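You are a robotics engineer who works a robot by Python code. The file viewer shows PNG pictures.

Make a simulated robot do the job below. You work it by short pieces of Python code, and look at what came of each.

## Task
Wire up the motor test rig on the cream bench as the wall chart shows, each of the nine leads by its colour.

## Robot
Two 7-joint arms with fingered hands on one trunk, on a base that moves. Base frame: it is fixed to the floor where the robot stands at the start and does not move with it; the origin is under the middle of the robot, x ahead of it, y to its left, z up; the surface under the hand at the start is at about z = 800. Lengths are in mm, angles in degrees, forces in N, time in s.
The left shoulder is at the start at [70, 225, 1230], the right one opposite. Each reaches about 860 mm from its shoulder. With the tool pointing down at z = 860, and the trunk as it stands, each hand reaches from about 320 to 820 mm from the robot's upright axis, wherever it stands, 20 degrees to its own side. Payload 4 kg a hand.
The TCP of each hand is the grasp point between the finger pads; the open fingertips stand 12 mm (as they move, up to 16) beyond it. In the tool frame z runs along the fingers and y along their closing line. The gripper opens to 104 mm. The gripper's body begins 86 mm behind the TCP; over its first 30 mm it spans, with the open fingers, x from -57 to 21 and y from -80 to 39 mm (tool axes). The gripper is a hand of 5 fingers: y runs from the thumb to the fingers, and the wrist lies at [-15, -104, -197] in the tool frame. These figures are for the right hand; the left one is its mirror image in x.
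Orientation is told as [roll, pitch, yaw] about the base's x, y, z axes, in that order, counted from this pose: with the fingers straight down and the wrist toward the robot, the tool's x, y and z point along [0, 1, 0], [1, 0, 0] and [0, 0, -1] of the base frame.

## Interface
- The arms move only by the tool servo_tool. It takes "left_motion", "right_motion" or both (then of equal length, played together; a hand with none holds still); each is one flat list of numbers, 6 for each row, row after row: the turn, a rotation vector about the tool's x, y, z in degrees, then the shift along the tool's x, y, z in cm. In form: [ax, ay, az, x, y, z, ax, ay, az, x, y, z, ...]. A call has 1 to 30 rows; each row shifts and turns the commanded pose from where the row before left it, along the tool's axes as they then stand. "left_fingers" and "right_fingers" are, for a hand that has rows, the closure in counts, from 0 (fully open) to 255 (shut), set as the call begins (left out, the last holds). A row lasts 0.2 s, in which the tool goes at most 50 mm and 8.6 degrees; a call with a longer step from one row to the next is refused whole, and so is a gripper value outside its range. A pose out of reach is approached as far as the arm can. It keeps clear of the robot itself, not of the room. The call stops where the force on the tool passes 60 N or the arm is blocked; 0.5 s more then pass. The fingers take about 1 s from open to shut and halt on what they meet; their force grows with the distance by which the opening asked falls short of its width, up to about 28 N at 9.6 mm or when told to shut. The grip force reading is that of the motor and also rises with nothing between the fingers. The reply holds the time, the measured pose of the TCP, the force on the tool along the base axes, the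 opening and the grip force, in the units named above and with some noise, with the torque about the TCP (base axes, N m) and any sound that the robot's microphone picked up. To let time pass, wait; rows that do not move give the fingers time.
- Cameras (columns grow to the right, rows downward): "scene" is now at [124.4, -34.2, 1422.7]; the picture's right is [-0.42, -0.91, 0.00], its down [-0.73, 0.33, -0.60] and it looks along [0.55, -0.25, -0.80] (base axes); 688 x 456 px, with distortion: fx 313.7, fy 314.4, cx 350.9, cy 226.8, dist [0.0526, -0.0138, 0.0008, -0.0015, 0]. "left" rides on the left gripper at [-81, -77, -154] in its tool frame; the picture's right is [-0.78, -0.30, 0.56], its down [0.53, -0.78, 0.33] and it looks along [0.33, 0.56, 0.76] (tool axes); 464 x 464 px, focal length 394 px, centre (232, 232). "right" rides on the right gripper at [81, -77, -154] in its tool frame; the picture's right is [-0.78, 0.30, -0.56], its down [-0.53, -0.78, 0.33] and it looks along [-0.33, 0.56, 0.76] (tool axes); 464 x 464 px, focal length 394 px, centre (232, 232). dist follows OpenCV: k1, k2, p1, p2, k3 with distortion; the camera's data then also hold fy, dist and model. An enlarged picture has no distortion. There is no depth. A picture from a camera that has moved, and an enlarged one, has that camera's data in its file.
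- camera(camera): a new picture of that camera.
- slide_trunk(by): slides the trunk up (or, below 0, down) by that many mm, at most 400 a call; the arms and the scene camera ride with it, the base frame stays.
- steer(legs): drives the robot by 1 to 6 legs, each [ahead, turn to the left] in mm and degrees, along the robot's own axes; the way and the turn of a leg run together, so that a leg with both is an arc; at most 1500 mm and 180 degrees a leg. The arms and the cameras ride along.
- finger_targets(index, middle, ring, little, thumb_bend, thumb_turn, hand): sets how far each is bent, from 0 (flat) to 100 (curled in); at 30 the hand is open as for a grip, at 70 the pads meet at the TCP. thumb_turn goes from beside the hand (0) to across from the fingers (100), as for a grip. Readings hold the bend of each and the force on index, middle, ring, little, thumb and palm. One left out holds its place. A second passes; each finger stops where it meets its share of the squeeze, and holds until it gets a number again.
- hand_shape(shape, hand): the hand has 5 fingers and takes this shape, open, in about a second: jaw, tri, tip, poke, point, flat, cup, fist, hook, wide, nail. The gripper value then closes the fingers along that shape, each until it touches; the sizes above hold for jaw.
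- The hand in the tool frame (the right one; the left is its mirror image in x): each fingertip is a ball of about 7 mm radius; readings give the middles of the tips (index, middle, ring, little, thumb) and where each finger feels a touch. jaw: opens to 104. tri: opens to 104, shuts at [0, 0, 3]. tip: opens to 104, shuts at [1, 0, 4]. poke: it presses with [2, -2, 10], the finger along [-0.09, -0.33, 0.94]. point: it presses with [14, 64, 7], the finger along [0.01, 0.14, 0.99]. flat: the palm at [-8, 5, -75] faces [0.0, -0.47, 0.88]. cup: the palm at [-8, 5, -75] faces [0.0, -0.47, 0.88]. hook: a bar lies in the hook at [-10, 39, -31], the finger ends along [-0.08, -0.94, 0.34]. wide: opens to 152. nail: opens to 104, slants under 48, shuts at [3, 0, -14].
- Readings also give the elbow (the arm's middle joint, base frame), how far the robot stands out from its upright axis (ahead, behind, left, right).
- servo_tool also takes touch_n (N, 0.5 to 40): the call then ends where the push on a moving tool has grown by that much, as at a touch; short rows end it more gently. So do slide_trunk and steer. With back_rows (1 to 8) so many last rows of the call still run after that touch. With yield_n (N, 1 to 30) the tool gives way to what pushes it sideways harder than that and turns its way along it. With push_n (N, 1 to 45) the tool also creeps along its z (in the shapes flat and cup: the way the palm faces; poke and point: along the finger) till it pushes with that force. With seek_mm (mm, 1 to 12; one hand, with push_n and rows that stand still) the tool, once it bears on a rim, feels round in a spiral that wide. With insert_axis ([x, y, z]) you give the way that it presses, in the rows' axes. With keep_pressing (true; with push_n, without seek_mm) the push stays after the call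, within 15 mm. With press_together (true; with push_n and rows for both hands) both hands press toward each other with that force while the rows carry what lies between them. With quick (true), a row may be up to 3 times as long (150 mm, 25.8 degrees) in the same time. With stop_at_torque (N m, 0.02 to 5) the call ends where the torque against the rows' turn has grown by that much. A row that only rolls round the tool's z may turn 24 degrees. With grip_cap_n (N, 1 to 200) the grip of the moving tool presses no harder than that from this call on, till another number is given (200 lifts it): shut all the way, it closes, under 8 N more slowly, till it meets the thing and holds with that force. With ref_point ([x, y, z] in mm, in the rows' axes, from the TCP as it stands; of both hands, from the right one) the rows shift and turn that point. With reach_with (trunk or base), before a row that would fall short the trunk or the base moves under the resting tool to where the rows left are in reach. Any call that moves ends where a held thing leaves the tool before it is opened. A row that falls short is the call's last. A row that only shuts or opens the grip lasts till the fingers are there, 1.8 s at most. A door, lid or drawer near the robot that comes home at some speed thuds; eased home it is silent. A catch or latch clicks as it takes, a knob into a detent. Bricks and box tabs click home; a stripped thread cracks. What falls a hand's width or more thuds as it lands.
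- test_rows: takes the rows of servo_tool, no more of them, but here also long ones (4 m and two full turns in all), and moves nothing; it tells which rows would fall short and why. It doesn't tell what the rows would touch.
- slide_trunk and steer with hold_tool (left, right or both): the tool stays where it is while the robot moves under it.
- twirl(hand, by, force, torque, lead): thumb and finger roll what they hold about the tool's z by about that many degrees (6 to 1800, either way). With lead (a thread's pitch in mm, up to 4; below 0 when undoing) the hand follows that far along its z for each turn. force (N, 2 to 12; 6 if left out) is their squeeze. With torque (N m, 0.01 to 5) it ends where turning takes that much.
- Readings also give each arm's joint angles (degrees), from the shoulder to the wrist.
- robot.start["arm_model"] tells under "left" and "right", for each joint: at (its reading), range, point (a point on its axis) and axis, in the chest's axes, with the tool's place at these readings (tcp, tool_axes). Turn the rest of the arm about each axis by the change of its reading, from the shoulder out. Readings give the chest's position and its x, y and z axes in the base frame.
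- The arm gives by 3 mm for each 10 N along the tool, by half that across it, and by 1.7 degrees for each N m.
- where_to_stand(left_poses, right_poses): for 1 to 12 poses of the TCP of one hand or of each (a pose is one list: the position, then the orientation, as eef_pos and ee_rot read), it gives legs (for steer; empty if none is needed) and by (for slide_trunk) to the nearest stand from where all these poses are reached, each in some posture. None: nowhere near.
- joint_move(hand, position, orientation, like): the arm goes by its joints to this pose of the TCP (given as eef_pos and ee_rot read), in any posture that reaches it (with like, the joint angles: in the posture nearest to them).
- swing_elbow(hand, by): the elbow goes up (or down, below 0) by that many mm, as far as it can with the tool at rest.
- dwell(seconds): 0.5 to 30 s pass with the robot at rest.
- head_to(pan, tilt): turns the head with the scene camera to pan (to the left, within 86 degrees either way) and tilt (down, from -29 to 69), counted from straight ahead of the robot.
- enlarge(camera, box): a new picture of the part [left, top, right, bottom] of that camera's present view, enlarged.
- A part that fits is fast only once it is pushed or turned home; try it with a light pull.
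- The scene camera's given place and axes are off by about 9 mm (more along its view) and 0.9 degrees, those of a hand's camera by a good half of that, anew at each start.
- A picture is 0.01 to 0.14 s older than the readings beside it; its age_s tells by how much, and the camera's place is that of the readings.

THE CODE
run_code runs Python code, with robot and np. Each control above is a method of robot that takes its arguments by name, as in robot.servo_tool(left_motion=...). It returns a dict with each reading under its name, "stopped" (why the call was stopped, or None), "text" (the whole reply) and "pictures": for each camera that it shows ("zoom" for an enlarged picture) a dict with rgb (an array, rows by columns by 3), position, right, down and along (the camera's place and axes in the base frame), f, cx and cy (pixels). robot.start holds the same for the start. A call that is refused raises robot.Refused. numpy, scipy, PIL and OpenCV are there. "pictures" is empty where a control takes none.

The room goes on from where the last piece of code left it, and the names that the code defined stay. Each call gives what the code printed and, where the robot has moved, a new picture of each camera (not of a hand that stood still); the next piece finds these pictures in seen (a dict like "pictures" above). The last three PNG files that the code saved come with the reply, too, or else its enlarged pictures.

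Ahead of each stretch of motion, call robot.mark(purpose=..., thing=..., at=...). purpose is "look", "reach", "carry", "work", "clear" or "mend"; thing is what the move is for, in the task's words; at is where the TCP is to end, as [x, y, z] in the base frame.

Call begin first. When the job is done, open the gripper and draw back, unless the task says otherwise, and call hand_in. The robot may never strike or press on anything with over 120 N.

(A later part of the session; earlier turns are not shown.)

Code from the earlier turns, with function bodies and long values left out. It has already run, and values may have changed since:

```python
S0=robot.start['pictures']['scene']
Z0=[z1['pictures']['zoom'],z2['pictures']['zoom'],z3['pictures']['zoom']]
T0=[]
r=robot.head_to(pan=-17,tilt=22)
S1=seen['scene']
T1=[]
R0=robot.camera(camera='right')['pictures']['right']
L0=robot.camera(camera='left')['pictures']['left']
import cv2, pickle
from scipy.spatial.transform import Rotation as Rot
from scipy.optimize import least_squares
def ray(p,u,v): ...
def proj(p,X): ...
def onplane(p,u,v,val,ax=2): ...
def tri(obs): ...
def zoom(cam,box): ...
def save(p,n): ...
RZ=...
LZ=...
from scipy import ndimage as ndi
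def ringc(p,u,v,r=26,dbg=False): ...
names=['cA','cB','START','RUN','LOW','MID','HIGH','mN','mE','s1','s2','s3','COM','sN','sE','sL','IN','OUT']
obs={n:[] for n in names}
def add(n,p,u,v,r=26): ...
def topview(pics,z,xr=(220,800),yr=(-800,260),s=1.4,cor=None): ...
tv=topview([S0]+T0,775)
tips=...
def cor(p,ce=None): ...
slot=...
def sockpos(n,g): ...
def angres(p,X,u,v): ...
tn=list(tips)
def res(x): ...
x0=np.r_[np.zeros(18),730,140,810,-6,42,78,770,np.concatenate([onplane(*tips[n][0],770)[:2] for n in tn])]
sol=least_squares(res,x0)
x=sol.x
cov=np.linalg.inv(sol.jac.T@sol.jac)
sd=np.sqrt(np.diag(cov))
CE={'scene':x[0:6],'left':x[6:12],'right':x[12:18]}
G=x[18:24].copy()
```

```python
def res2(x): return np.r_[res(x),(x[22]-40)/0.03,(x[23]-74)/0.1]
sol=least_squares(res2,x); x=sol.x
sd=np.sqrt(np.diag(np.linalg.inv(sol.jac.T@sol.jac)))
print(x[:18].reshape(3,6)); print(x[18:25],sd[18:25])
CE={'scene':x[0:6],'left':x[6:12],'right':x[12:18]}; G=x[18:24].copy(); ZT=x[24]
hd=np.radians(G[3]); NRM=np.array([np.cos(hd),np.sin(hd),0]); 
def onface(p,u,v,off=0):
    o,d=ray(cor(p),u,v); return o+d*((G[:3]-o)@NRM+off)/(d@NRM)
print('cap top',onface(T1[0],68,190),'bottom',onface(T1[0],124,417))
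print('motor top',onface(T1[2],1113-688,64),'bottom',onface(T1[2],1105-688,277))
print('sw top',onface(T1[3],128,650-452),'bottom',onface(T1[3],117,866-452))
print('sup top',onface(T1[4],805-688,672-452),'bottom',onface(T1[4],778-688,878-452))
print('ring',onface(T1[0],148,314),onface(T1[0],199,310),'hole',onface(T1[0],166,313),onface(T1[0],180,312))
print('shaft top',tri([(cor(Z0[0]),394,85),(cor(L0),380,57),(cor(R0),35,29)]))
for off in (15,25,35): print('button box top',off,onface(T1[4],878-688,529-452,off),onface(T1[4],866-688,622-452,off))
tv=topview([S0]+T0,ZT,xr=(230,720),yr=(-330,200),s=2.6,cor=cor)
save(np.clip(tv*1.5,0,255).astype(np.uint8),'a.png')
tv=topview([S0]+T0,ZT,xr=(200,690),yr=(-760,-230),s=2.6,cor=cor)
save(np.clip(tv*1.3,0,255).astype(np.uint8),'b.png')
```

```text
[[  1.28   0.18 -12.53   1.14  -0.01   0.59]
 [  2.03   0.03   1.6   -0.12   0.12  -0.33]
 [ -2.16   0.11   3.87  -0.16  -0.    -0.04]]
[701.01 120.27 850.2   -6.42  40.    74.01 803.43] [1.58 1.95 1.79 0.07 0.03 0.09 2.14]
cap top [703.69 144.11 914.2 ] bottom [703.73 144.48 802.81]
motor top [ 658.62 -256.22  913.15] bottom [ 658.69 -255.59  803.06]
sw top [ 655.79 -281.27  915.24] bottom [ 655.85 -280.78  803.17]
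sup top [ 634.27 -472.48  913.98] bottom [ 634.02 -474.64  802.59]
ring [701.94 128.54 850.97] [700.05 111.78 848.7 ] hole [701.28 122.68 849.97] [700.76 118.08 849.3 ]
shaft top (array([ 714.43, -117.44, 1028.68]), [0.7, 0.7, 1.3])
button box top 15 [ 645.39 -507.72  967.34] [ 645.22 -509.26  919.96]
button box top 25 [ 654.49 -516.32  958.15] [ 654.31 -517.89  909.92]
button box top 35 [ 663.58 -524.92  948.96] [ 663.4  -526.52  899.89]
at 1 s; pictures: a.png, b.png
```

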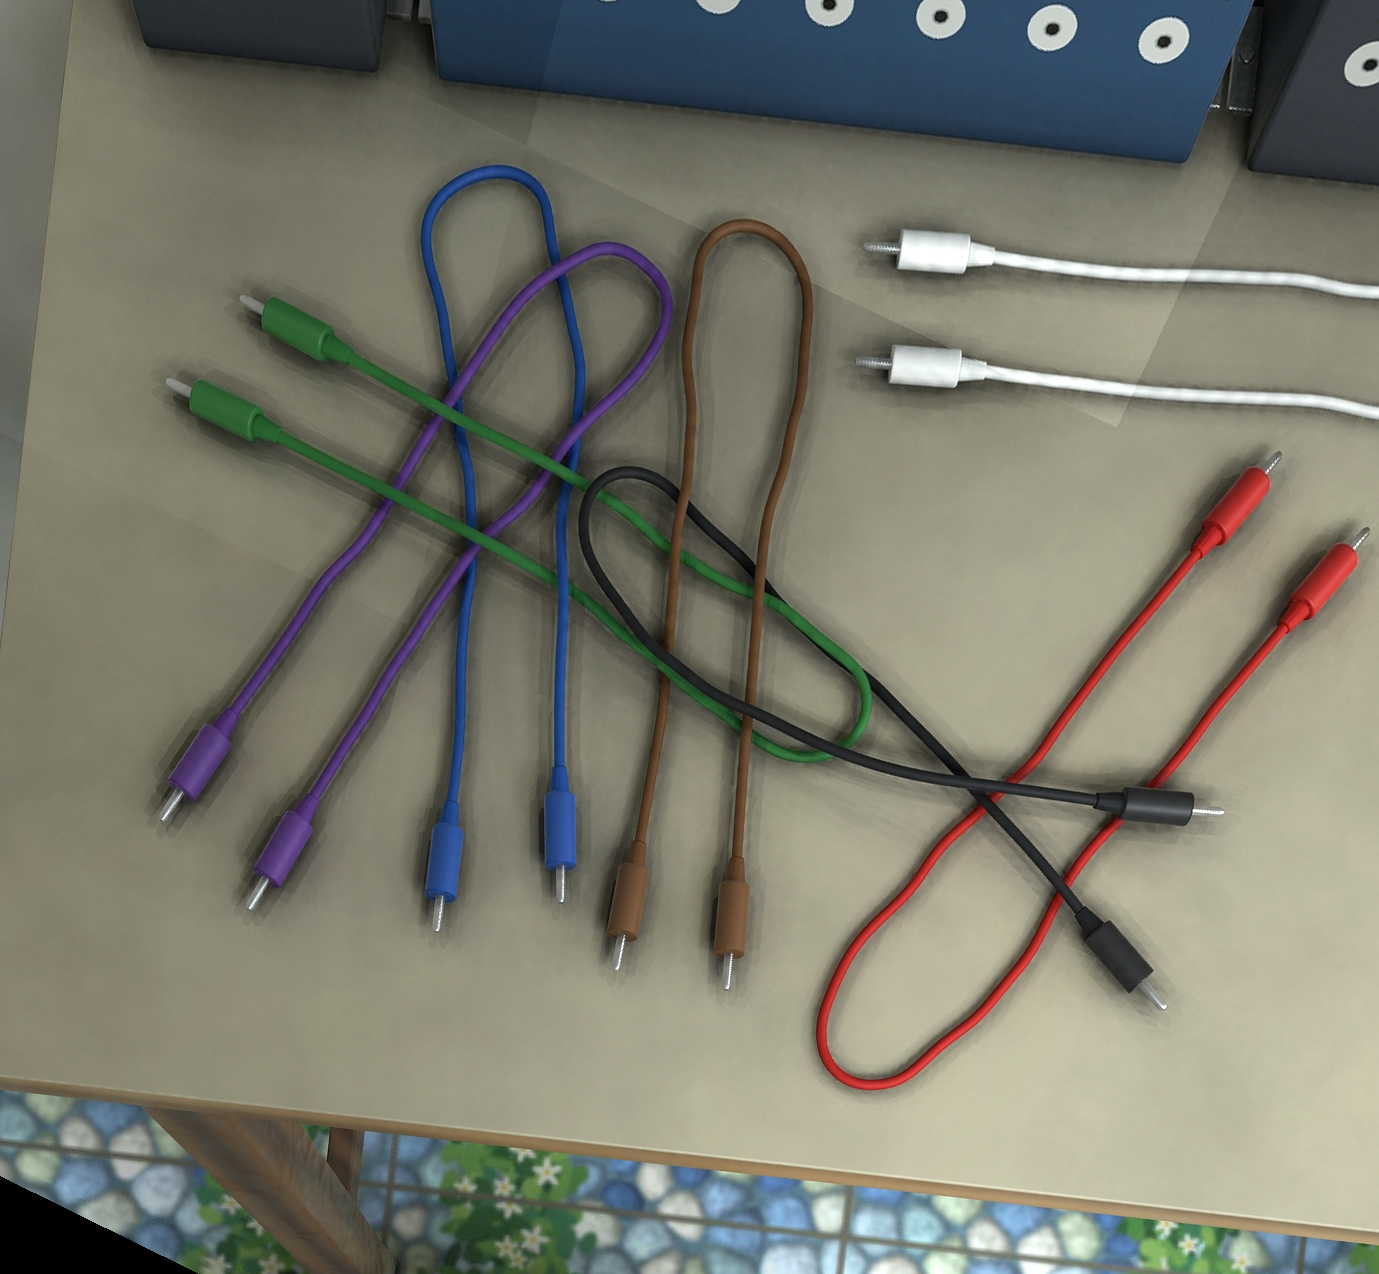

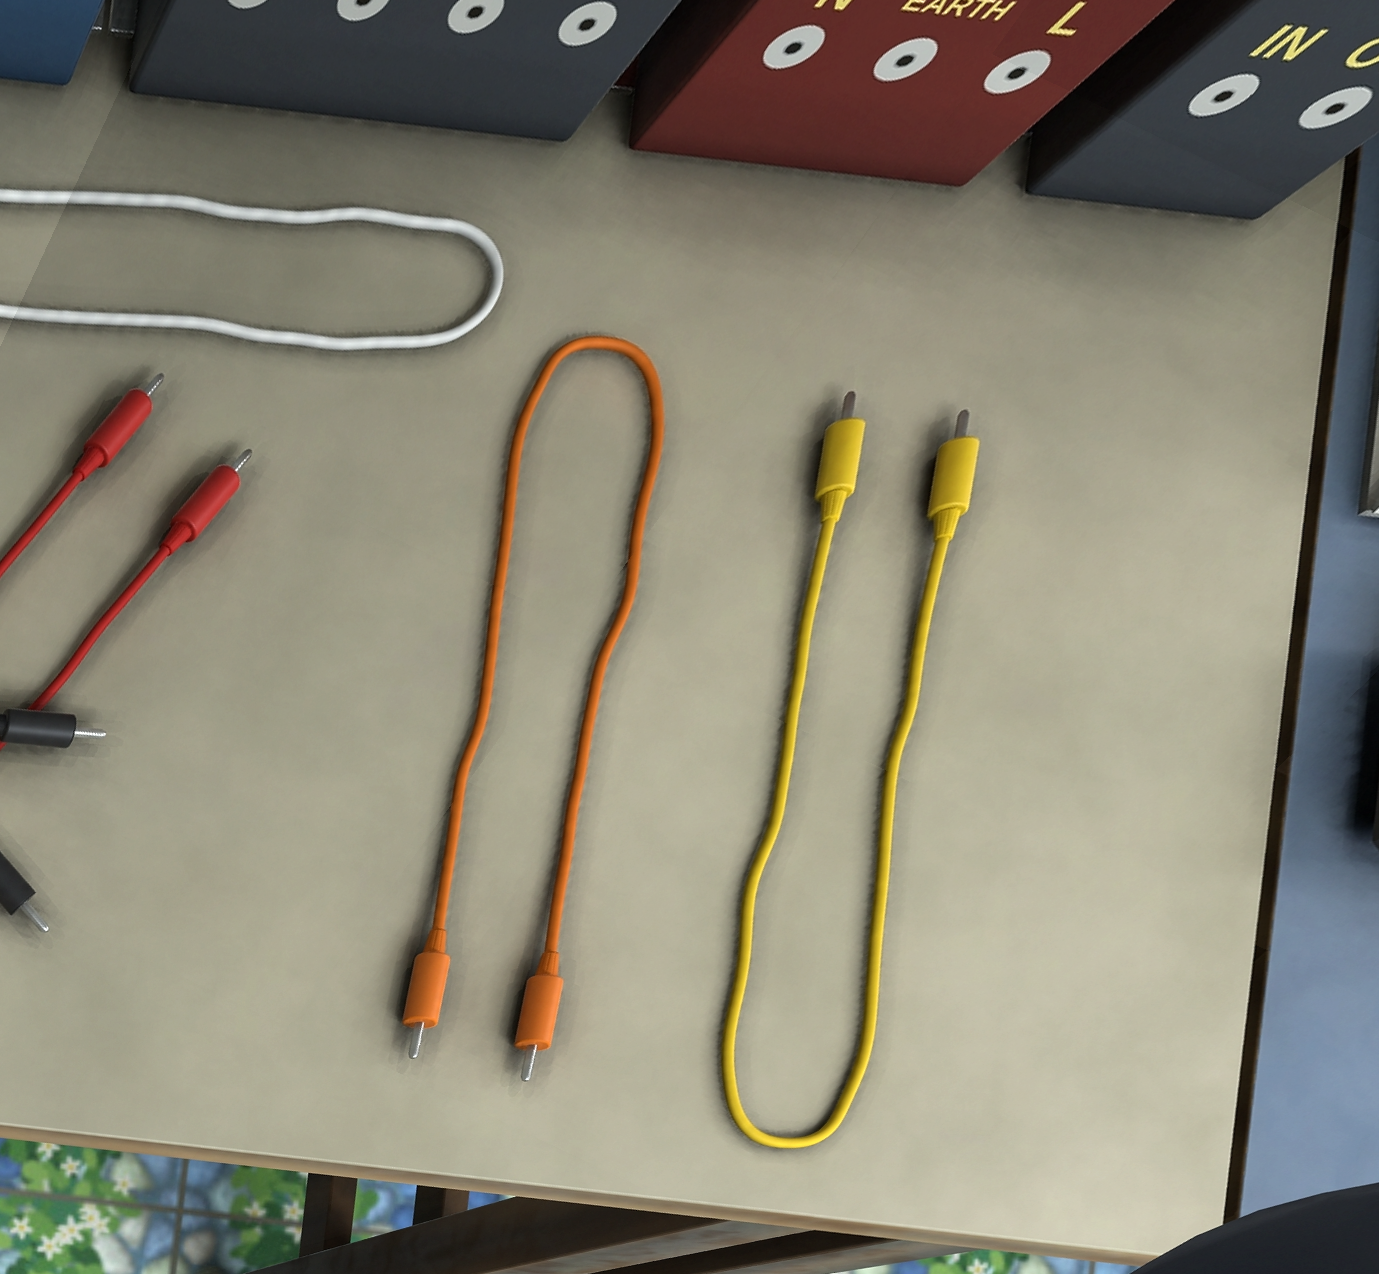

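```python
AM=robot.start['arm_model']
RB=np.array([[0,1,0],[1,0,0],[0,0,-1.]]).T
def rpy2R(r): return Rot.from_euler('xyz',r,degrees=True).as_matrix()@RB
def R2rpy(R): return Rot.from_matrix(R@RB.T).as_euler('xyz',degrees=True)
def rodr(a,t):
    K=np.array([[0,-a[2],a[1]],[a[2],0,-a[0]],[-a[1],a[0],0]]); return np.eye(3)+np.sin(t)*K+(1-np.cos(t))*K@K
ARM={h:dict(at=np.array(m['at']),rg=np.array(m['range']),pt=np.array(m['point']),ax=np.array(m['axis'])/np.linalg.norm(m['axis'],axis=1)[:,None],tcp=np.array(m['tcp']),R=np.array(m['tool_axes']).T) for h,m in AM.items()}
def fk(h,q,full=False):
    m=ARM[h]; R=np.eye(3); t=np.zeros(3); P=[];A=[]
    for i in range(7):
        p=R@m['pt'][i]+t; a=R@m['ax'][i]; P.append(p);A.append(a)
        Ri=rodr(a,np.radians(q[i]-m['at'][i])); R=Ri@R; t=Ri@(t-p)+p
    if full: return R@m['tcp']+t,R@m['R'],np.array(P),np.array(A)
    return R@m['tcp']+t,R@m['R']
def ik(h,p,R,q0,it=60):
    m=ARM[h]; q=np.array(q0,float); lo,hi=m['rg'][:,0]+3,m['rg'][:,1]-3; mid=(lo+hi)/2; half=(hi-lo)/2
    for k in range(it):
        t,Rc,P,A=fk(h,q,True)
        e=np.r_[p-t,200*Rot.from_matrix(R@Rc.T).as_rotvec()]
        J=np.vstack([np.cross(A,t-P).T,200*A.T])
        n=np.linalg.norm(e); e2=e*min(1,80/max(n,1e-6))
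        Ji=J.T@np.linalg.inv(J@J.T+100*np.eye(6))
        g=-((q-mid)/half)**5*0.08*(k<it-8)
        dq=Ji@e2+(np.eye(7)-Ji@J)@g
        q=np.clip(q+np.degrees(dq),lo,hi)
    t,Rc=fk(h,q); err=np.linalg.norm(np.r_[p-t,200*Rot.from_matrix(R@Rc.T).as_rotvec()])
    return q,err,np.min(np.minimum(q-m['rg'][:,0],m['rg'][:,1]-q))
def gripR(h,az,th,side=1,roll=0):
    # plug points along azimuth az; tool z leans th toward the pin; side=1: index side toward the pin
    d=np.array([np.cos(np.radians(az)),np.sin(np.radians(az)),0]); dn=np.array([0,0,-1.])
    c,s=np.cos(np.radians(th)),np.sin(np.radians(th))
    z=c*dn+s*d; xx=(c*d-s*dn)*side*(1 if h=='right' else -1)
    R=np.stack([xx,np.cross(z,xx),z],1)
    return rodr(d,np.radians(roll))@R
def tvA(u,v): return np.array([720-v/2.6,200-u/2.6])
def tvB(u,v): return np.array([690-v/2.6,-230-u/2.6])
PL0={}
for n,f,t,b in [('wh1',tvA,(864,246),(995,256)),('wh2',tvA,(856,361),(987,371)),('rd1',tvA,(1280,453),(1198,553)),('rd2',tvA,(1368,529),(1287,629)),
 ('bk1',tvA,(1224,811),(1096,800)),('bk2',tvA,(1165,1008),(1081,912)),('br1',tvA,(618,969),(640,841)),('br2',tvA,(727,989),(737,858)),
 ('bl1',tvA,(438,931),(452,802)),('bl2',tvA,(561,902),(560,768)),('pu1',tvA,(163,821),(232,711)),('pu2',tvA,(251,909),(313,797)),
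 ('gr1',tvA,(240,298),(350,358)),('gr2',tvA,(166,381),(280,435)),('or1',tvB,(414,1058),(440,930)),('or2',tvB,(526,1080),(552,954)),('ye1',tvB,(851,392),(831,518)),('ye2',tvB,(964,410),(943,538))]:
    T,B=f(*t),f(*b); d=(T-B)/np.linalg.norm(T-B); PL0[n]=(T-d*28,np.degrees(np.arctan2(d[1],d[0])))
    print(n,PL0[n][0],round(PL0[n][1]),round(np.linalg.norm(T-B),1))
for h in ('left','right'):
    t,Rc,P,A=fk(h,ARM[h]['at'],True); print(h,np.linalg.norm(P[3]-P[1]),np.linalg.norm(P[5]-P[3]),Rc.T@(P[5]-t))
rng=np.random.default_rng(0)
def best(h,p,R,n=5):
    b=None
    for k in range(n):
        m=ARM[h]; q0=m['at'] if k==0 else m['rg'][:,0]+(m['rg'][:,1]-m['rg'][:,0])*rng.uniform(.15,.85,7)
        q,e,mg=ik(h,p,R,q0,45)
        sc=(-e if e>2 else mg)
        if b is None or sc>b[0]: b=(sc,q)
    return b
import time;t0=time.time()
for zs in (1230,1080):
  print('trunk',zs)
  for n in ['cA','START','MID','mE','s1','COM','sN','sL','OUT']:
    p=sockpos(n,G)-NRM*16-[0,0,zs]
    print(n,[(h[0],sd_,int(best(h,p,gripR(h,G[3],30,sd_),3)[0])) for h in ('left','right') for sd_ in (1,-1)])
print(time.time()-t0)
```

```text
wh1 [ 623.25 -160.23] 86 50.5
wh2 [ 579.02 -157.15] 86 50.5
rd1 [ 524.12 -274.55] -39 49.7
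rd2 [ 494.78 -308.53] -39 49.5
bk1 [ 410.47 -242.87] -95 49.4
bk2 [ 353.38 -229.64] -139 49.1
br1 [374.9  -42.44] 170 50.0
br2 [367.53 -81.75] 176 50.5
bl1 [389.76  28.52] 174 49.9
bl2 [401.08 -15.56] -180 51.5
pu1 [427.95 122.43] 148 49.9
pu2 [394.88  89.9 ] 151 49.2
gr1 [591.98  83.11] 61 48.2
gr2 [561.48 110.85] 65 48.5
or1 [ 310.52 -394.8 ] 169 50.2
or2 [ 302.04 -437.97] 168 49.5
ye1 [ 511.58 -552.92] -9 49.1
ye2 [ 504.68 -596.24] -9 49.9
left 330.59906230962 310.6908592153943 [  14.95 -104.41 -197.2 ]
right 330.58038356805145 310.66810264331934 [ -15.03 -104.42 -197.23]
trunk 1230
cA [('l', 1, 23), ('l', -1, 51), ('r', 1, -237), ('r', -1, -77)]
START [('l', 1, 13), ('l', -1, 41), ('r', 1, -108), ('r', -1, -173)]
MID [('l', 1, -207), ('l', -1, 25), ('r', 1, 22), ('r', -1, 34)]
mE [('l', 1, -294), ('l', -1, -50), ('r', 1, 23), ('r', -1, 23)]
s1 [('l', 1, -338), ('l', -1, -215), ('r', 1, 20), ('r', -1, 45)]
COM [('l', 1, -455), ('l', -1, -310), ('r', 1, 33), ('r', -1, 41)]
sN [('l', 1, -540), ('l', -1, -367), ('r', 1, 34), ('r', -1, 39)]
sL [('l', 1, -630), ('l', -1, -540), ('r', 1, 19), ('r', -1, -12)]
OUT [('l', 1, -758), ('l', -1, -662), ('r', 1, 42), ('r', -1, -104)]
trunk 1080
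cA [('l', 1, 13), ('l', -1, 57), ('r', 1, -253), ('r', -1, 22)]
START [('l', 1, 10), ('l', -1, 46), ('r', 1, 6), ('r', -1, 39)]
MID [('l', 1, -101), ('l', -1, 30), ('r', 1, 12), ('r', -1, 18)]
mE [('l', 1, -343), ('l', -1, 9), ('r', 1, 16), ('r', -1, 28)]
s1 [('l', 1, -445), ('l', -1, -134), ('r', 1, 14), ('r', -1, 55)]
COM [('l', 1, -575), ('l', -1, -360), ('r', 1, 23), ('r', -1, 24)]
sN [('l', 1, -638), ('l', -1, -459), ('r', 1, 27), ('r', -1, 50)]
sL [('l', 1, -713), ('l', -1, -561), ('r', 1, 25), ('r', -1, -115)]
OUT [('l', 1, -827), ('l', -1, -696), ('r', 1, 21), ('r', -1, -98)]
5.576302766799927
at 1 s; pictures: none, as the robot has not moved
```

```python
def mb(h,p,az,th,side,zs,n=4,roll=0):
    return best(h,np.array(p)-[0,0,zs],gripR(h,az,th,side,roll),n)
for zs in (1230,1130):
  print('trunk',zs,' cols: L+20 L+30 L-35 | R+20 R+30 R-35')
  for n,(p,az) in PL0.items():
    P=[p[0],p[1],815]
    print(n,round(az),[int(mb(h,P,az,th,s,zs)[0]) for h in ('left','right') for th,s in ((20,1),(30,1),(35,-1))])
```

```text
trunk 1230  cols: L+20 L+30 L-35 | R+20 R+30 R-35
wh1 86 [-269, -326, -284, 30, 59, -165]
wh2 86 [-271, -227, -221, 46, 51, -47]
rd1 -39 [-256, -209, 5, 10, 9, 34]
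rd2 -39 [-307, -266, -14, 17, 10, 30]
bk1 -95 [14, 19, -107, -174, -129, 24]
bk2 -139 [23, 26, -211, 38, -171, 10]
br1 170 [42, 38, 3, 25, 31, 14]
br2 176 [39, 35, -58, 43, 27, 10]
bl1 174 [52, 43, 7, 28, -148, 3]
bl2 -180 [48, 44, 3, 36, 39, 5]
pu1 148 [29, 21, 9, 13, 37, -96]
pu2 151 [35, 35, 9, 12, 3, -27]
gr1 61 [-39, -46, 42, 18, 17, 14]
gr2 65 [5, -47, 37, 19, 17, 17]
or1 169 [-260, -302, -505, 40, 18, 6]
or2 168 [-333, -371, -572, 35, -206, 7]
ye1 -9 [-713, -746, -540, 15, 34, 54]
ye2 -9 [-740, -786, -603, 38, 39, 41]
trunk 1130  cols: L+20 L+30 L-35 | R+20 R+30 R-35
wh1 86 [-281, -300, -219, 49, 36, -33]
wh2 86 [-243, -262, -147, 25, 31, 6]
rd1 -39 [-208, -164, 12, 8, 12, 22]
rd2 -39 [-264, -226, -4, 8, 8, 19]
bk1 -95 [13, 19, 6, -237, 9, 7]
bk2 -139 [24, 27, -130, 17, 27, 11]
br1 170 [45, 39, 3, 33, 27, 8]
br2 176 [41, 38, -27, 33, 34, 11]
bl1 174 [44, 38, 7, 20, 19, 3]
bl2 -180 [46, 43, 3, 45, 29, 5]
pu1 148 [24, 19, 10, 25, 36, -98]
pu2 151 [29, 22, 10, 16, 9, 3]
gr1 61 [-18, -25, 36, 22, 22, 27]
gr2 65 [-5, -8, 31, 22, 26, 27]
or1 169 [-212, -245, -495, 23, 30, 3]
or2 168 [-289, -320, -550, 39, 26, -7]
ye1 -9 [-713, -733, -479, 25, 25, 55]
ye2 -9 [-754, -779, -543, 25, 18, 47]
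at 1 s; pictures: none, as the robot has not moved
```

```python
from scipy.spatial.transform import Slerp
ST={'r':r}
def upd(rr): ST['r']=rr; return rr
def pose(h): rr=ST['r']; return np.array(rr[h+'_eef_pos'],float),rpy2R(rr[h+'_ee_rot'])
def rows_between(seq):
    out=[]
    for (p0,Ra),(p1,Rb) in zip(seq[:-1],seq[1:]):
        out.append(np.r_[np.degrees(Rot.from_matrix(Ra.T@Rb).as_rotvec()),Ra.T@(p1-p0)/10])
    return out
def lin(a,b,dmm=40,ddeg=7.5,n=None):
    (p0,Ra),(p1,Rb)=a,b; w=Rot.from_matrix(Ra.T@Rb).as_rotvec()
    n=n or max(1,int(np.ceil(max(np.linalg.norm(p1-p0)/dmm,np.degrees(np.linalg.norm(w))/ddeg))))
    return [(p0+(p1-p0)*k/n,Ra@Rot.from_rotvec(w*k/n).as_matrix()) for k in range(1,n+1)]
def flat(rows): return [round(float(v),4) for rw in rows for v in rw]
def test(h,wps,start=None):
    seq=[start or pose(h)]+list(wps)
    t=robot.test_rows(**{h+'_motion':flat(rows_between(seq))}); return t['text']
def track(h,seq,q0,zs,every=1,pr=True):
    q=np.array(q0,float); worst=999;we=0
    for i,(p,R) in enumerate(seq):
        q,e,mg=ik(h,p-[0,0,zs],R,q,14); worst=min(worst,mg);we=max(we,e)
    if pr: print('   q',np.round(q).astype(int),'maxerr',round(we),'minmargin',round(worst),'elbow',np.round(fk(h,q,True)[2][3]+[0,0,zs]))
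    return q
def S(n): return sockpos(n,G)
AZ=G[3]
for zs in (1230,1130):
    print(zs)
    cur=pose('right'); q=ARM['right']['at']
    steps=[('wh2',PL0['wh2']),('s1',None),('wh1',PL0['wh1']),('LOW',None),('ye1',PL0['ye1']),('MID',None),('mid',(np.array([400,-400]),85)),('or1',PL0['or1']),('mid',(np.array([450,-200]),85)),('RUN',None),('mid',(np.array([450,-200]),85)),('br2',PL0['br2']),('mid',(np.array([450,-300]),85)),('OUT',None),('bk2',PL0['bk2'])]
    for n,pl in steps:
        tg=(S(n)-NRM*16,gripR('right',AZ,30)) if pl is None else (np.r_[pl[0],815 if n!='mid' else 900],gripR('right',pl[1],30))
        print(n,end=''); q=track('right',lin(cur,tg),q,zs); cur=tg
pk=lambda n,z=815:(np.r_[PL0[n][0],z],gripR('right',PL0[n][1],30))
print(test('right',[pk('wh2'),(S('s1')-NRM*16,gripR('right',AZ,30)),pk('wh1'),(S('LOW')-NRM*16,gripR('right',AZ,30))]))
```

```text
1230
wh2   q [  41   47  -66   93 -140   34 -112] maxerr 0 minmargin 20 elbow [ 234. -452. 1054.]
s1   q [  74   33 -104   80 -142   88  -13] maxerr 33 minmargin 3 elbow [ 344. -390. 1147.]
wh1   q [  70   43 -105   82 -139   18  -90] maxerr 3 minmargin 3 elbow [ 307. -436. 1137.]
LOW   q [  75   -6 -110   47 -129   91  -11] maxerr 11 minmargin 3 elbow [ 383. -174. 1138.]
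ye1   q [  72   68 -114   91 -152   66  -13] maxerr 0 minmargin 12 elbow [ 200. -525. 1180.]
MID   q [  78    1 -114   56 -126   90   -7] maxerr 0 minmargin 13 elbow [ 391. -215. 1153.]
mid   q [  82  100 -115  112  -67   16 -169] maxerr 37 minmargin 3 elbow [  28. -553. 1227.]
or1   q [ 167  133 -144   42  -97  112 -169] maxerr 482 minmargin 3 elbow [  37. -473. 1014.]
mid   q [  65   74  -98  127 -156   34  -80] maxerr 393 minmargin 3 elbow [ 170. -536. 1181.]
RUN   q [  73  -15 -111   32 -128   89  -15] maxerr 30 minmargin 3 elbow [ 367. -120. 1130.]
mid   q [  66   74  -99  127 -156   34  -80] maxerr 29 minmargin 3 elbow [ 170. -536. 1182.]
br2   q [  34   31  -52   89  -89   80 -169] maxerr 175 minmargin 3 elbow [ 242. -384.  997.]
mid   q [   0   82  -27  119 -122   24 -123] maxerr 161 minmargin 3 elbow [  87. -550. 1175.]
OUT   q [  38   55  -37   53 -159   54  -67] maxerr 0 minmargin 5 elbow [ 203. -489. 1082.]
bk2   q [  67   41 -100   84  -66   89   97] maxerr 0 minmargin 4 elbow [ 309. -426. 1123.]
1130
wh2   q [  56   53  -72  104 -133   42 -107] maxerr 0 minmargin 7 elbow [ 248. -478. 1015.]
s1   q [  80   38  -96   89 -139   99  -20] maxerr 0 minmargin 7 elbow [ 337. -414. 1083.]
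wh1   q [  80   49 -103   94 -126   28  -99] maxerr 0 minmargin 15 elbow [ 297. -461. 1087.]
LOW   q [  87   -1 -109   60 -121   99  -10] maxerr 0 minmargin 12 elbow [ 399. -200. 1107.]
ye1   q [  85   77 -112  102 -146   74  -25] maxerr 0 minmargin 17 elbow [ 161. -542. 1115.]
MID   q [  91    5 -114   68 -117   96   -7] maxerr 0 minmargin 17 elbow [ 400. -236. 1126.]
mid   q [  83  108  -97  119  -73   33 -167] maxerr 0 minmargin 5 elbow [ -12. -545. 1138.]
or1   q [ 167  125 -144   73  -72  112 -169] maxerr 332 minmargin 3 elbow [  45. -502.  951.]
mid   q [  93   79 -108  134 -132   40  -91] maxerr 279 minmargin 3 elbow [ 153. -545. 1128.]
RUN   q [  87   -9 -111   49 -118   98  -13] maxerr 0 minmargin 9 elbow [ 391. -154. 1104.]
mid   q [  93   79 -109  134 -132   40  -91] maxerr 0 minmargin 9 elbow [ 153. -545. 1128.]
br2   q [  35   32  -41  102  -89   92 -169] maxerr 127 minmargin 3 elbow [ 248. -386.  903.]
mid   q [ -22   77   16  126 -107   45 -132] maxerr 113 minmargin 3 elbow [  62. -548. 1059.]
OUT   q [  41   62  -33   65 -154   66  -73] maxerr 0 minmargin 10 elbow [ 190. -511. 1017.]
bk2   q [  84   45 -109   95  -55   90  102] maxerr 13 minmargin 3 elbow [ 314. -446. 1100.]
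right hand would fall short: row 2 (row 2: joint 5 at its end (1 is at the shoulder); short by 110.0 mm and 65.0 degrees; another posture of the arm reaches the last pose; with reach_with the robot looks for a place from which the rows are in reach)
right fingertips at the last pose, as now bent (base frame): [[663.0, -128.0, 851.0], [649.0, -128.0, 842.0], [632.0, -126.0, 837.0], [610.0, -121.0, 846.0], [670.0, -11.0, 849.0]]
at 1 s; pictures: scene
```

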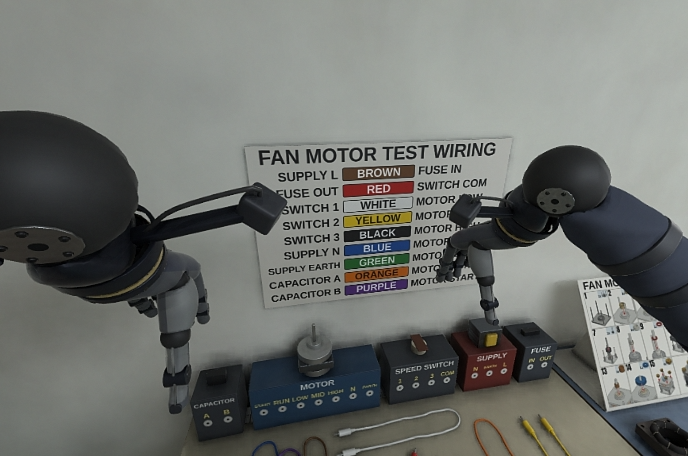

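```python
def tshort(h,wps,start=None):
    t=test(h,wps,start); l=t.split('\n')[0]
    if 'fall short' not in l: return 'ok'
    import re
    m=re.search(r'\((row.*?short by [\d.]+ mm and [\d.]+)',l)
    return (m.group(1).replace(' (1 is at the shoulder)','') if m else l)
print(test('right',[pk('wh2',860)]))
print(gripR('right',0,30,1,20)[:,2])
for n in ['cA','RUN','LOW','HIGH','s1','COM','sN','OUT']:
    for th,ro in ((30,0),(30,15),(30,30),(30,45),(40,15)):
        print(n,th,ro,tshort('right',[pk('wh2'),(S(n)-NRM*60,gripR('right',AZ,th,1,ro)),(S(n)-NRM*14,gripR('right',AZ,th,1,ro))]))
```

```text
every row is in reach
right fingertips at the last pose, as now bent (base frame): [[637.0, -154.0, 861.0], [637.0, -168.0, 851.0], [635.0, -185.0, 846.0], [632.0, -207.0, 855.0], [520.0, -151.0, 859.0]]
[ 0.5   0.3  -0.81]
cA 30 0 row 2: joint 5 at its end; short by 245.0 mm and 77.0
cA 30 15 row 2: the arm would meet the robot's body; short by 31.0 mm and 9.0
cA 30 30 row 2: the arm would meet the robot's body; short by 3.0 mm and 1.0
cA 30 45 ok
cA 40 15 row 2: joint 5 at its end; short by 242.0 mm and 78.0
RUN 30 0 row 2: joint 5 at its end; short by 116.0 mm and 75.0
RUN 30 15 ok
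RUN 30 30 ok
RUN 30 45 ok
RUN 40 15 row 2: joint 5 at its end; short by 113.0 mm and 75.0
LOW 30 0 row 2: joint 5 at its end; short by 86.0 mm and 74.0
LOW 30 15 ok
LOW 30 30 ok
LOW 30 45 ok
LOW 40 15 row 2: joint 5 at its end; short by 83.0 mm and 74.0
HIGH 30 0 row 2: joint 5 at its end; short by 38.0 mm and 72.0
HIGH 30 15 ok
HIGH 30 30 ok
HIGH 30 45 ok
HIGH 40 15 row 2: joint 5 at its end; short by 37.0 mm and 71.0
s1 30 0 row 2: joint 5 at its end; short by 107.0 mm and 68.0
s1 30 15 ok
s1 30 30 ok
s1 30 45 ok
s1 40 15 row 2: joint 5 at its end; short by 103.0 mm and 67.0
COM 30 0 row 2: joint 5 at its end; short by 181.0 mm and 64.0
COM 30 15 ok
COM 30 30 ok
COM 30 45 ok
COM 40 15 row 2: joint 5 at its end; short by 161.0 mm and 58.0
sN 30 0 row 2: joint 5 at its end; short by 211.0 mm and 58.0
sN 30 15 ok
sN 30 30 ok
sN 30 45 ok
sN 40 15 row 2: joint 5 at its end; short by 168.0 mm and 47.0
OUT 30 0 ok
OUT 30 15 ok
OUT 30 30 ok
OUT 30 45 row 3: the arm is stretched; short by 39.0 mm and 0.0
OUT 40 15 ok
at 1 s; pictures: scene
```

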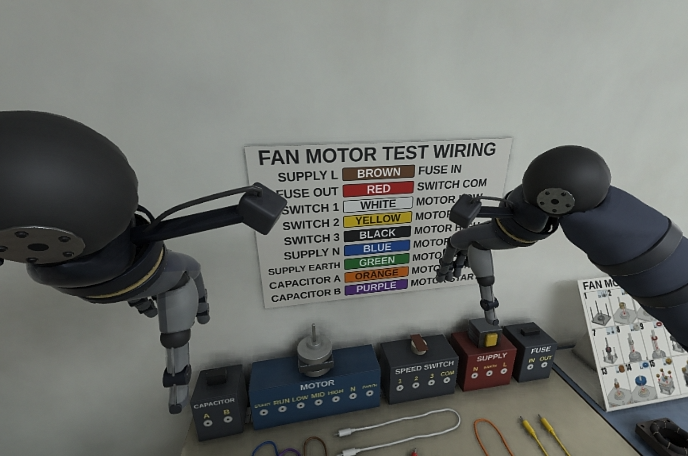

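```python
robot.mark(purpose='reach',thing='white lead, first plug',at=[623,-160,808])
upd(robot.head_to(pan=-22,tilt=48))
rr=upd(robot.hand_shape(shape='nail',hand='right'))
def show(h,rr=None):
    rr=rr or ST['r']
    print('t',rr['time'],'stop:',rr['stopped'],'|',{k.replace(h+'_',''):v for k,v in rr.items() if k.startswith(h+'_') and k.split('_',1)[1] not in ('shape',)})
    for l in rr['text'].split('\n'):
        if not l.startswith(('left_','right_','time','trunk travel','robot x','stands out','chest','head pan')): print('  >>',l)
show('right')
a=zoom('scene',[380,0,560,150]); b=robot.camera(camera='right')['pictures']['right']
save(a,'a.png')
```

```text
t 3.6 stop: None | {'eef_pos': [485.8, -323.0, 1205.5], 'ee_rot': [0.0, -0.1, 0.0], 'ft_force': [-0.6, 0.1, 1.0], 'ft_torque': [0.0, -0.02, -0.01], 'finger_gap': 97.8, 'grip_force': 0.1, 'bend': [31.0, 90.0, 93.0, 91.0, 33.0, 97.0], 'finger forces': [0.0, 0.1, 0.0, 0.0, 0.0, 0.0], 'fingertips': [[0.0, 58.2, 2.5], [-8.4, -3.6, -42.8], [-25.0, -6.5, -52.0], [-35.9, -9.2, -53.8], [0.5, -58.6, 2.1]], 'joint angles': [72.8, 62.8, -33.0, 116.0, -107.5, 104.5, -140.6], 'elbow': [229.1, -514.8, 1198.4]}
at 4 s; pictures: scene, right, a.png
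```

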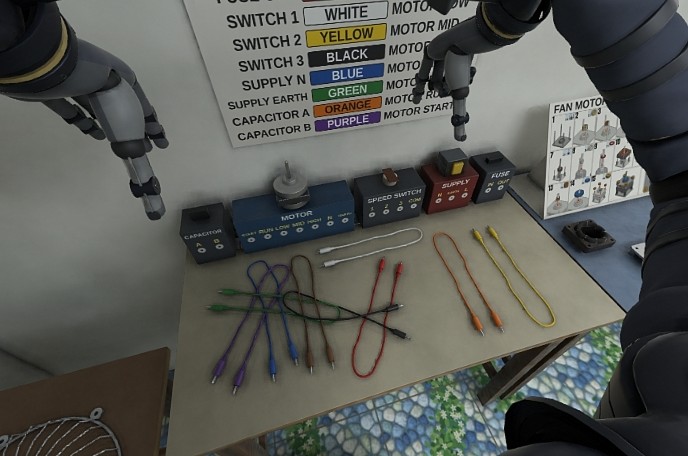

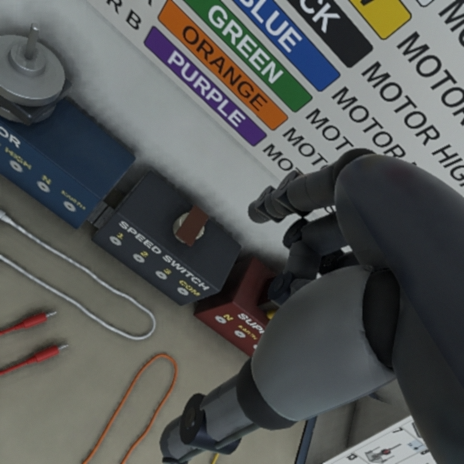

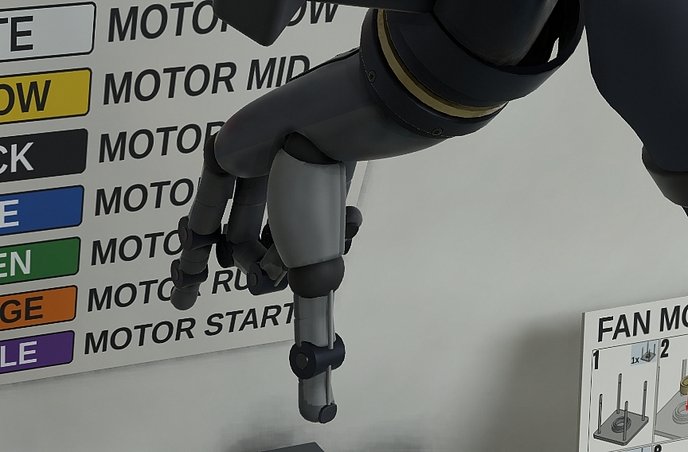

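```python
def run(h,seq,fingers=None,start=None,**kw):
    rows=rows_between([start or pose(h)]+list(seq)); out=None
    while rows:
        part,rows=rows[:30],rows[30:]
        a={h+'_motion':flat(part)}
        if fingers is not None: a[h+'_fingers']=int(fingers)
        out=upd(robot.servo_tool(**a,**kw))
        if out['stopped']: break
    return out
def ease(a,b,dmm=45,ddeg=8,nmin=2):
    (p0,Ra),(p1,Rb)=a,b; w=Rot.from_matrix(Ra.T@Rb).as_rotvec()
    n=max(nmin,int(np.ceil(1.25*max(np.linalg.norm(p1-p0)/dmm,np.degrees(np.linalg.norm(w))/ddeg))))
    t=np.arange(1,n+1)/n; s=0.5*t+0.5*t*t*(3-2*t)
    return [(p0+(p1-p0)*k,Ra@Rot.from_rotvec(w*k).as_matrix()) for k in s]
TH=25
tg=(np.array([612,-160,868.]),gripR('right',86,TH))
print(tshort('right',[tg]))
robot.mark(purpose='reach',thing='white lead, first plug',at=[623,-160,808])
run('right',ease(pose('right'),tg),fingers=196); show('right')
u,v=proj(cor(dict(ST['r']['pictures']['scene'],cam='scene')),tg[0])[0]
save(zoom('scene',[u-70,v-70,u+80,v+30]),'a.png')
save(zoom('left',[264,60,464,260]),'b.png')
```

```text
ok
t 8.7 stop: None | {'eef_pos': [608.6, -157.5, 867.8], 'ee_rot': [25.0, -0.3, -3.9], 'ft_force': [-6.7, -0.1, 1.5], 'ft_torque': [-0.07, -0.37, -0.12], 'finger_gap': 22.8, 'grip_force': 0.0, 'bend': [72.0, 93.0, 95.0, 96.0, 50.0, 100.0], 'finger forces': [7.1, 0.0, 0.0, 0.0, 0.1, 0.0], 'fingertips': [[3.1, 16.9, -14.2], [-8.9, -4.4, -48.5], [-25.1, -7.0, -54.6], [-36.5, -7.9, -60.8], [1.9, -19.8, -15.3]], 'touch': [[1.5, 56.5, -39.6], None, None, None, None], 'joint angles': [37.8, 39.3, -47.7, 92.8, -138.2, 51.3, -127.1], 'elbow': [243.3, -422.8, 1028.3]}
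  >> right joints allow a turn about the tool's z of: [140.0, -20.0]
Traceback (most recent call last):
  File "code14", line 21, in <module>
    u,v=proj(cor(dict(ST['r']['pictures']['scene'],cam='scene')),tg[0])[0]
                      ~~~~~~~~~~~~~~~~~~~^^^^^^^^^
KeyError: 'scene'
at 9 s; pictures: scene, right
```

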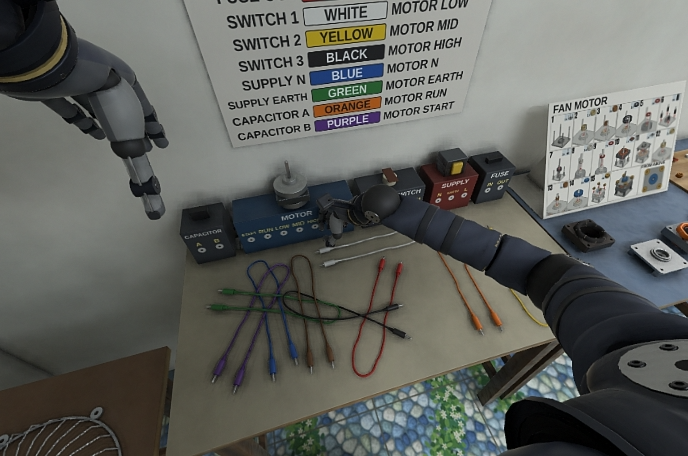

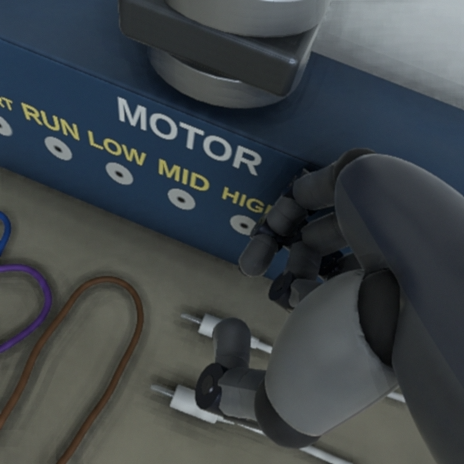

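```python
PIN={'right':np.array([2.7,0,-14.5]),'left':np.array([-2.7,0,-14.5])}
def tcp_for(h,P,R): return (np.array(P,float)-R@PIN[h],R)
def pic(cam):
    p=robot.camera(camera=cam)['pictures'][cam]; p['cam']=cam; return p
def zoom(cam,box):
    p=robot.enlarge(camera=cam,box=[int(round(b)) for b in box])['pictures']['zoom']; p['cam']=cam; return p
def zat(cam,X,w,base=None):
    b=base or pic(cam); H,W=b['rgb'].shape[:2]; u,v=proj(cor(b),X)[0]; hh=w*H/W
    u=np.clip(u,w/2,W-w/2); v=np.clip(v,hh/2,H-hh/2)
    return zoom(cam,[u-w/2,v-hh/2,u+w/2,v+hh/2])
tg=tcp_for('right',[579,-157,850],gripR('right',86,TH))
robot.mark(purpose='mend',thing='white lead, first plug',at=tg[0].tolist())
run('right',lin(pose('right'),tg,15)); show('right')
A=zat('right',[585,-150,820],200); B=zat('scene',[585,-157,850],115); C=zat('left',[585,-157,850],110) 
save(np.hstack([A['rgb'],C['rgb']]),'a.png'); save(B,'b.png')
```

```text
t 9.8 stop: None | {'eef_pos': [583.5, -154.1, 836.3], 'ee_rot': [25.3, 0.3, -4.0], 'ft_force': [-0.1, 0.5, 0.6], 'ft_torque': [-0.02, 0.06, -0.02], 'finger_gap': 24.1, 'grip_force': 0.1, 'bend': [71.0, 93.0, 95.0, 96.0, 50.0, 100.0], 'finger forces': [0.1, 0.0, 0.0, 0.0, 0.0, 0.1], 'fingertips': [[2.3, 20.0, -12.7], [-8.9, -4.4, -48.5], [-25.1, -7.0, -54.6], [-36.5, -7.9, -60.8], [1.9, -19.8, -15.3]], 'joint angles': [32.8, 40.3, -48.3, 95.5, -142.1, 48.8, -123.9], 'elbow': [227.0, -428.4, 1015.8]}
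  >> right joints allow a turn about the tool's z of: [160.0, -30.0]
at 10 s; pictures: scene, right, a.png, b.png
```

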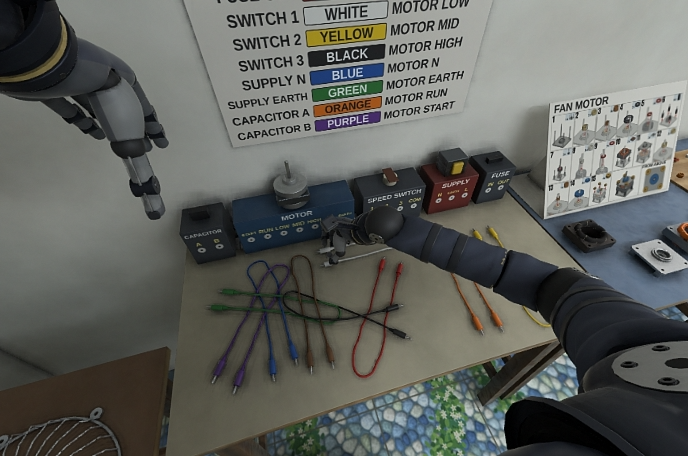

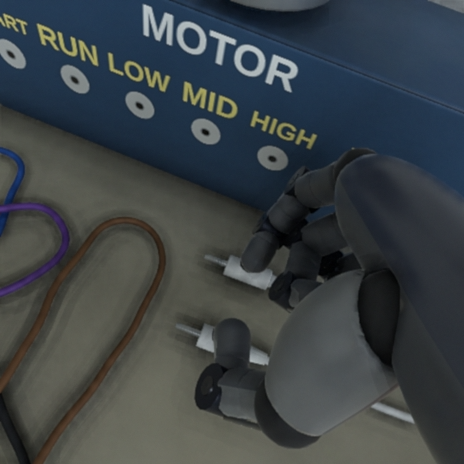

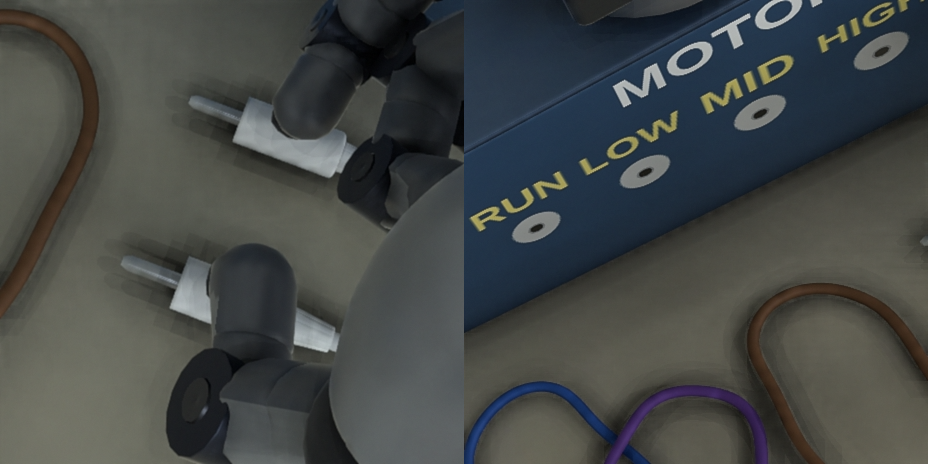

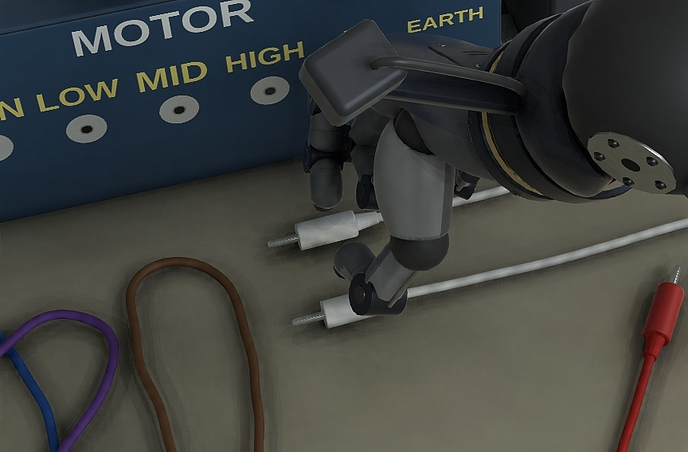

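```python
LAT=lambda: np.array([-np.sin(np.radians(G[3])),np.cos(np.radians(G[3])),0])
def findsock(p,n,tol=0.13):
    q=cor(p); c=S(n); t=np.linspace(0,2*np.pi,40,endpoint=False)
    if (c-q['position'])@q['along']<30: return None
    ring=proj(q,c+8.5*(np.outer(np.cos(t),LAT())+np.outer(np.sin(t),[0,0,1]))); u,v=proj(q,c)[0]
    area=cv2.contourArea(ring.astype(np.float32)); rad=np.linalg.norm(ring-[u,v],axis=1).max(); H,W=p['rgb'].shape[:2]
    if not(rad*1.3<u<W-rad*1.3 and rad*1.3<v<H-rad*1.3-3): return None
    o=ringc(p,u,v,rad*1.6)
    if o is None or abs(o[1]/area-1)>tol: return None
    off=ring.mean(0)-[u,v]
    return o[0]-off,o[1]/area,np.linalg.norm(o[0]-off-[u,v])/rad*8.5
def harvest(cam,ns,w=None,pr=True):
    b=pic(cam); H,W=b['rgb'].shape[:2]; got=[]
    for n in ns:
        q=cor(b)
        if (S(n)-q['position'])@q['along']<30: continue
        u,v=proj(q,S(n))[0]
        if not(8<u<W-8 and 8<v<H-8): continue
        z=zat(cam,S(n),w or (115 if cam=='scene' else 100),b); f=findsock(z,n)
        if f is not None and f[2]<6:
            z=dict(z); z['rgb']=None; obs[n].append((z,f[0][0],f[0][1])); got.append((n,round(f[1],2),round(f[2],1)))
    if pr: print(cam,got)
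KP=[] # (picture, known base point, u, v, sigma deg)
def calib():
    global CE,G,ZT,x,NRM,AZ
    def rs(x):
        ce={'scene':x[0:6],'left':x[6:12],'right':x[12:18]}; g=x[18:24]; zt=x[24]; r=[]
        r+=list(x[0:6]/[4,4,8,.55,.55,.55]); r+=list(x[6:12]/[2.5,2.5,4,.3,.3,.3]); r+=list(x[12:18]/[2.5,2.5,4,.3,.3,.3])
        for n in names:
            for p,u,v in obs[n]: r+=list(angres(cor(p,ce),sockpos(n,g),u,v)/(0.04 if p['cam']=='scene' else 0.08))
        for i,n in enumerate(tn):
            X=np.array([x[25+2*i],x[26+2*i],zt])
            for p,u,v in tips[n]: r+=list(angres(cor(p,ce),X,u,v)/0.1)
        for p,X,u,v,sg in KP: r+=list(angres(cor(p,ce),X,u,v)/sg)
        return np.r_[r,(x[22]-40)/0.03,(x[23]-74)/0.1]
    so=least_squares(rs,x,loss='soft_l1'); x=so.x
    sd=np.sqrt(np.diag(np.linalg.inv(so.jac.T@so.jac)))
    CE={'scene':x[0:6],'left':x[6:12],'right':x[12:18]}; G=x[18:24].copy(); ZT=x[24]; AZ=G[3]
    NRM=np.array([np.cos(np.radians(AZ)),np.sin(np.radians(AZ)),0])
    print(x[:18].reshape(3,6)); print(x[18:25],sd[18:25],'rms',np.sqrt(np.mean(so.fun[18:]**2)).round(2),np.abs(so.fun).max().round(1))
harvest('right',names); harvest('scene',names)
tips['wh1'].append((A,189,100))
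calib()
p,R=pose('right'); tl=lambda X:R.T@(X-p)
print('wh1 tip',tri([(cor(A),189,100),(cor(B),267,245)]),'wh2 tip',tri([(cor(A),121,261),(cor(B),292,323)]))
X,e=tri([(cor(A),195,400),(cor(B),358,297)]); print('thumb IP disc',tl(X),e)
X,e=tri([(cor(A),256,281),(cor(B),351,261)]); print('thumb tip',tl(X),e)
X,e=tri([(cor(A),308,104),(cor(B),326,194)]); print('index tip',tl(X),e)
for f in (0,4): 
    X=p+R@np.array(ST['r']['right_fingertips'][f]); print(proj(cor(A),X),proj(cor(B),X))
save(zat('right',p+R@[0,0,-30],260),'a.png')
```

```text
right [('RUN', 1.04, np.float64(1.5)), ('LOW', 1.04, np.float64(1.7)), ('MID', 1.03, np.float64(2.0)), ('HIGH', 1.04, np.float64(2.3))]
scene [('cA', 1.03, np.float64(0.4)), ('cB', 1.03, np.float64(0.4)), ('START', 1.03, np.float64(0.3)), ('RUN', 1.04, np.float64(0.3)), ('LOW', 1.04, np.float64(0.4)), ('MID', 1.03, np.float64(0.4)), ('HIGH', 1.04, np.float64(0.4)), ('s3', 1.03, np.float64(0.4)), ('COM', 1.03, np.float64(0.4)), ('sN', 1.03, np.float64(0.4)), ('sE', 1.04, np.float64(0.4)), ('sL', 1.03, np.float64(0.4)), ('IN', 1.03, np.float64(0.4)), ('OUT', 1.03, np.float64(0.4))]
[[  2.42  -0.1  -12.88   1.03   0.03   0.6 ]
 [  2.46   0.36   0.95  -0.15   0.23  -0.26]
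 [ -0.66  -1.77   4.72  -0.56  -0.18  -0.14]]
[699.52 119.1  849.41  -6.47  40.    74.   803.93] [1.68 1.77 1.73 0.08 0.03 0.09 2.61] rms 0.2 1.9
wh1 tip (array([ 621.5 , -132.58,  805.49]), [0.0, 0.0]) wh2 tip (array([ 577.25, -129.29,  806.28]), [0.1, 0.1])
thumb IP disc [  9.68 -40.29 -16.67] [0.2, 0.2]
thumb tip [  2.5  -15.55 -10.39] [0.4, 0.4]
index tip [ 0.92 25.36 -6.6 ] [0.1, 0.1]
[[314.44 114.42]] [[331.39 193.08]]
[[265.08 300.32]] [[360.77 260.72]]
at 10 s; pictures: a.png
```

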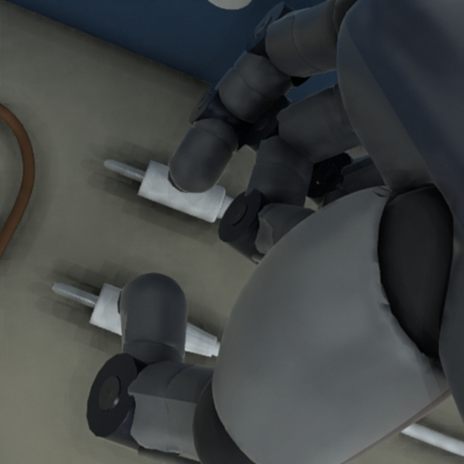

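```python
p,R=pose('right'); ft=np.array(ST['r']['right_fingertips'])
def drawball(P,X,rad=7.5,col=(255,0,0),im=None):
    q=cor(P); u,v=proj(q,X)[0]; d=(X-q['position'])@q['along']
    im=P['rgb'].copy() if im is None else im
    cv2.circle(im,(int(round(u*16)),int(round(v*16))),int(rad*q['f']/d*16),col,1,cv2.LINE_AA,4); return im
A2=zat('right',p+R@[2,0,-14],130); B2=zat('scene',p+R@[2,0,-14],60)
ia=drawball(A2,p+R@ft[0]); ia=drawball(A2,p+R@ft[4],im=ia)
ib=drawball(B2,p+R@ft[0]); ib=drawball(B2,p+R@ft[4],im=ib)
br=lambda im,g=1.8:np.clip(im*g,0,255).astype(np.uint8)
save(cv2.resize(br(ia),None,fx=2,fy=2,interpolation=cv2.INTER_CUBIC),'a.png'); save(br(ib,2.2),'b.png')
print(proj(cor(A2),[p+R@ft[0],p+R@ft[4]])*2,proj(cor(B2),[p+R@ft[0],p+R@ft[4]]))
```

```text
[[531.96 194.98]
 [380.07 766.97]] [[314.88 160.82]
 [372.11 292.62]]
at 10 s; pictures: a.png, b.png
```

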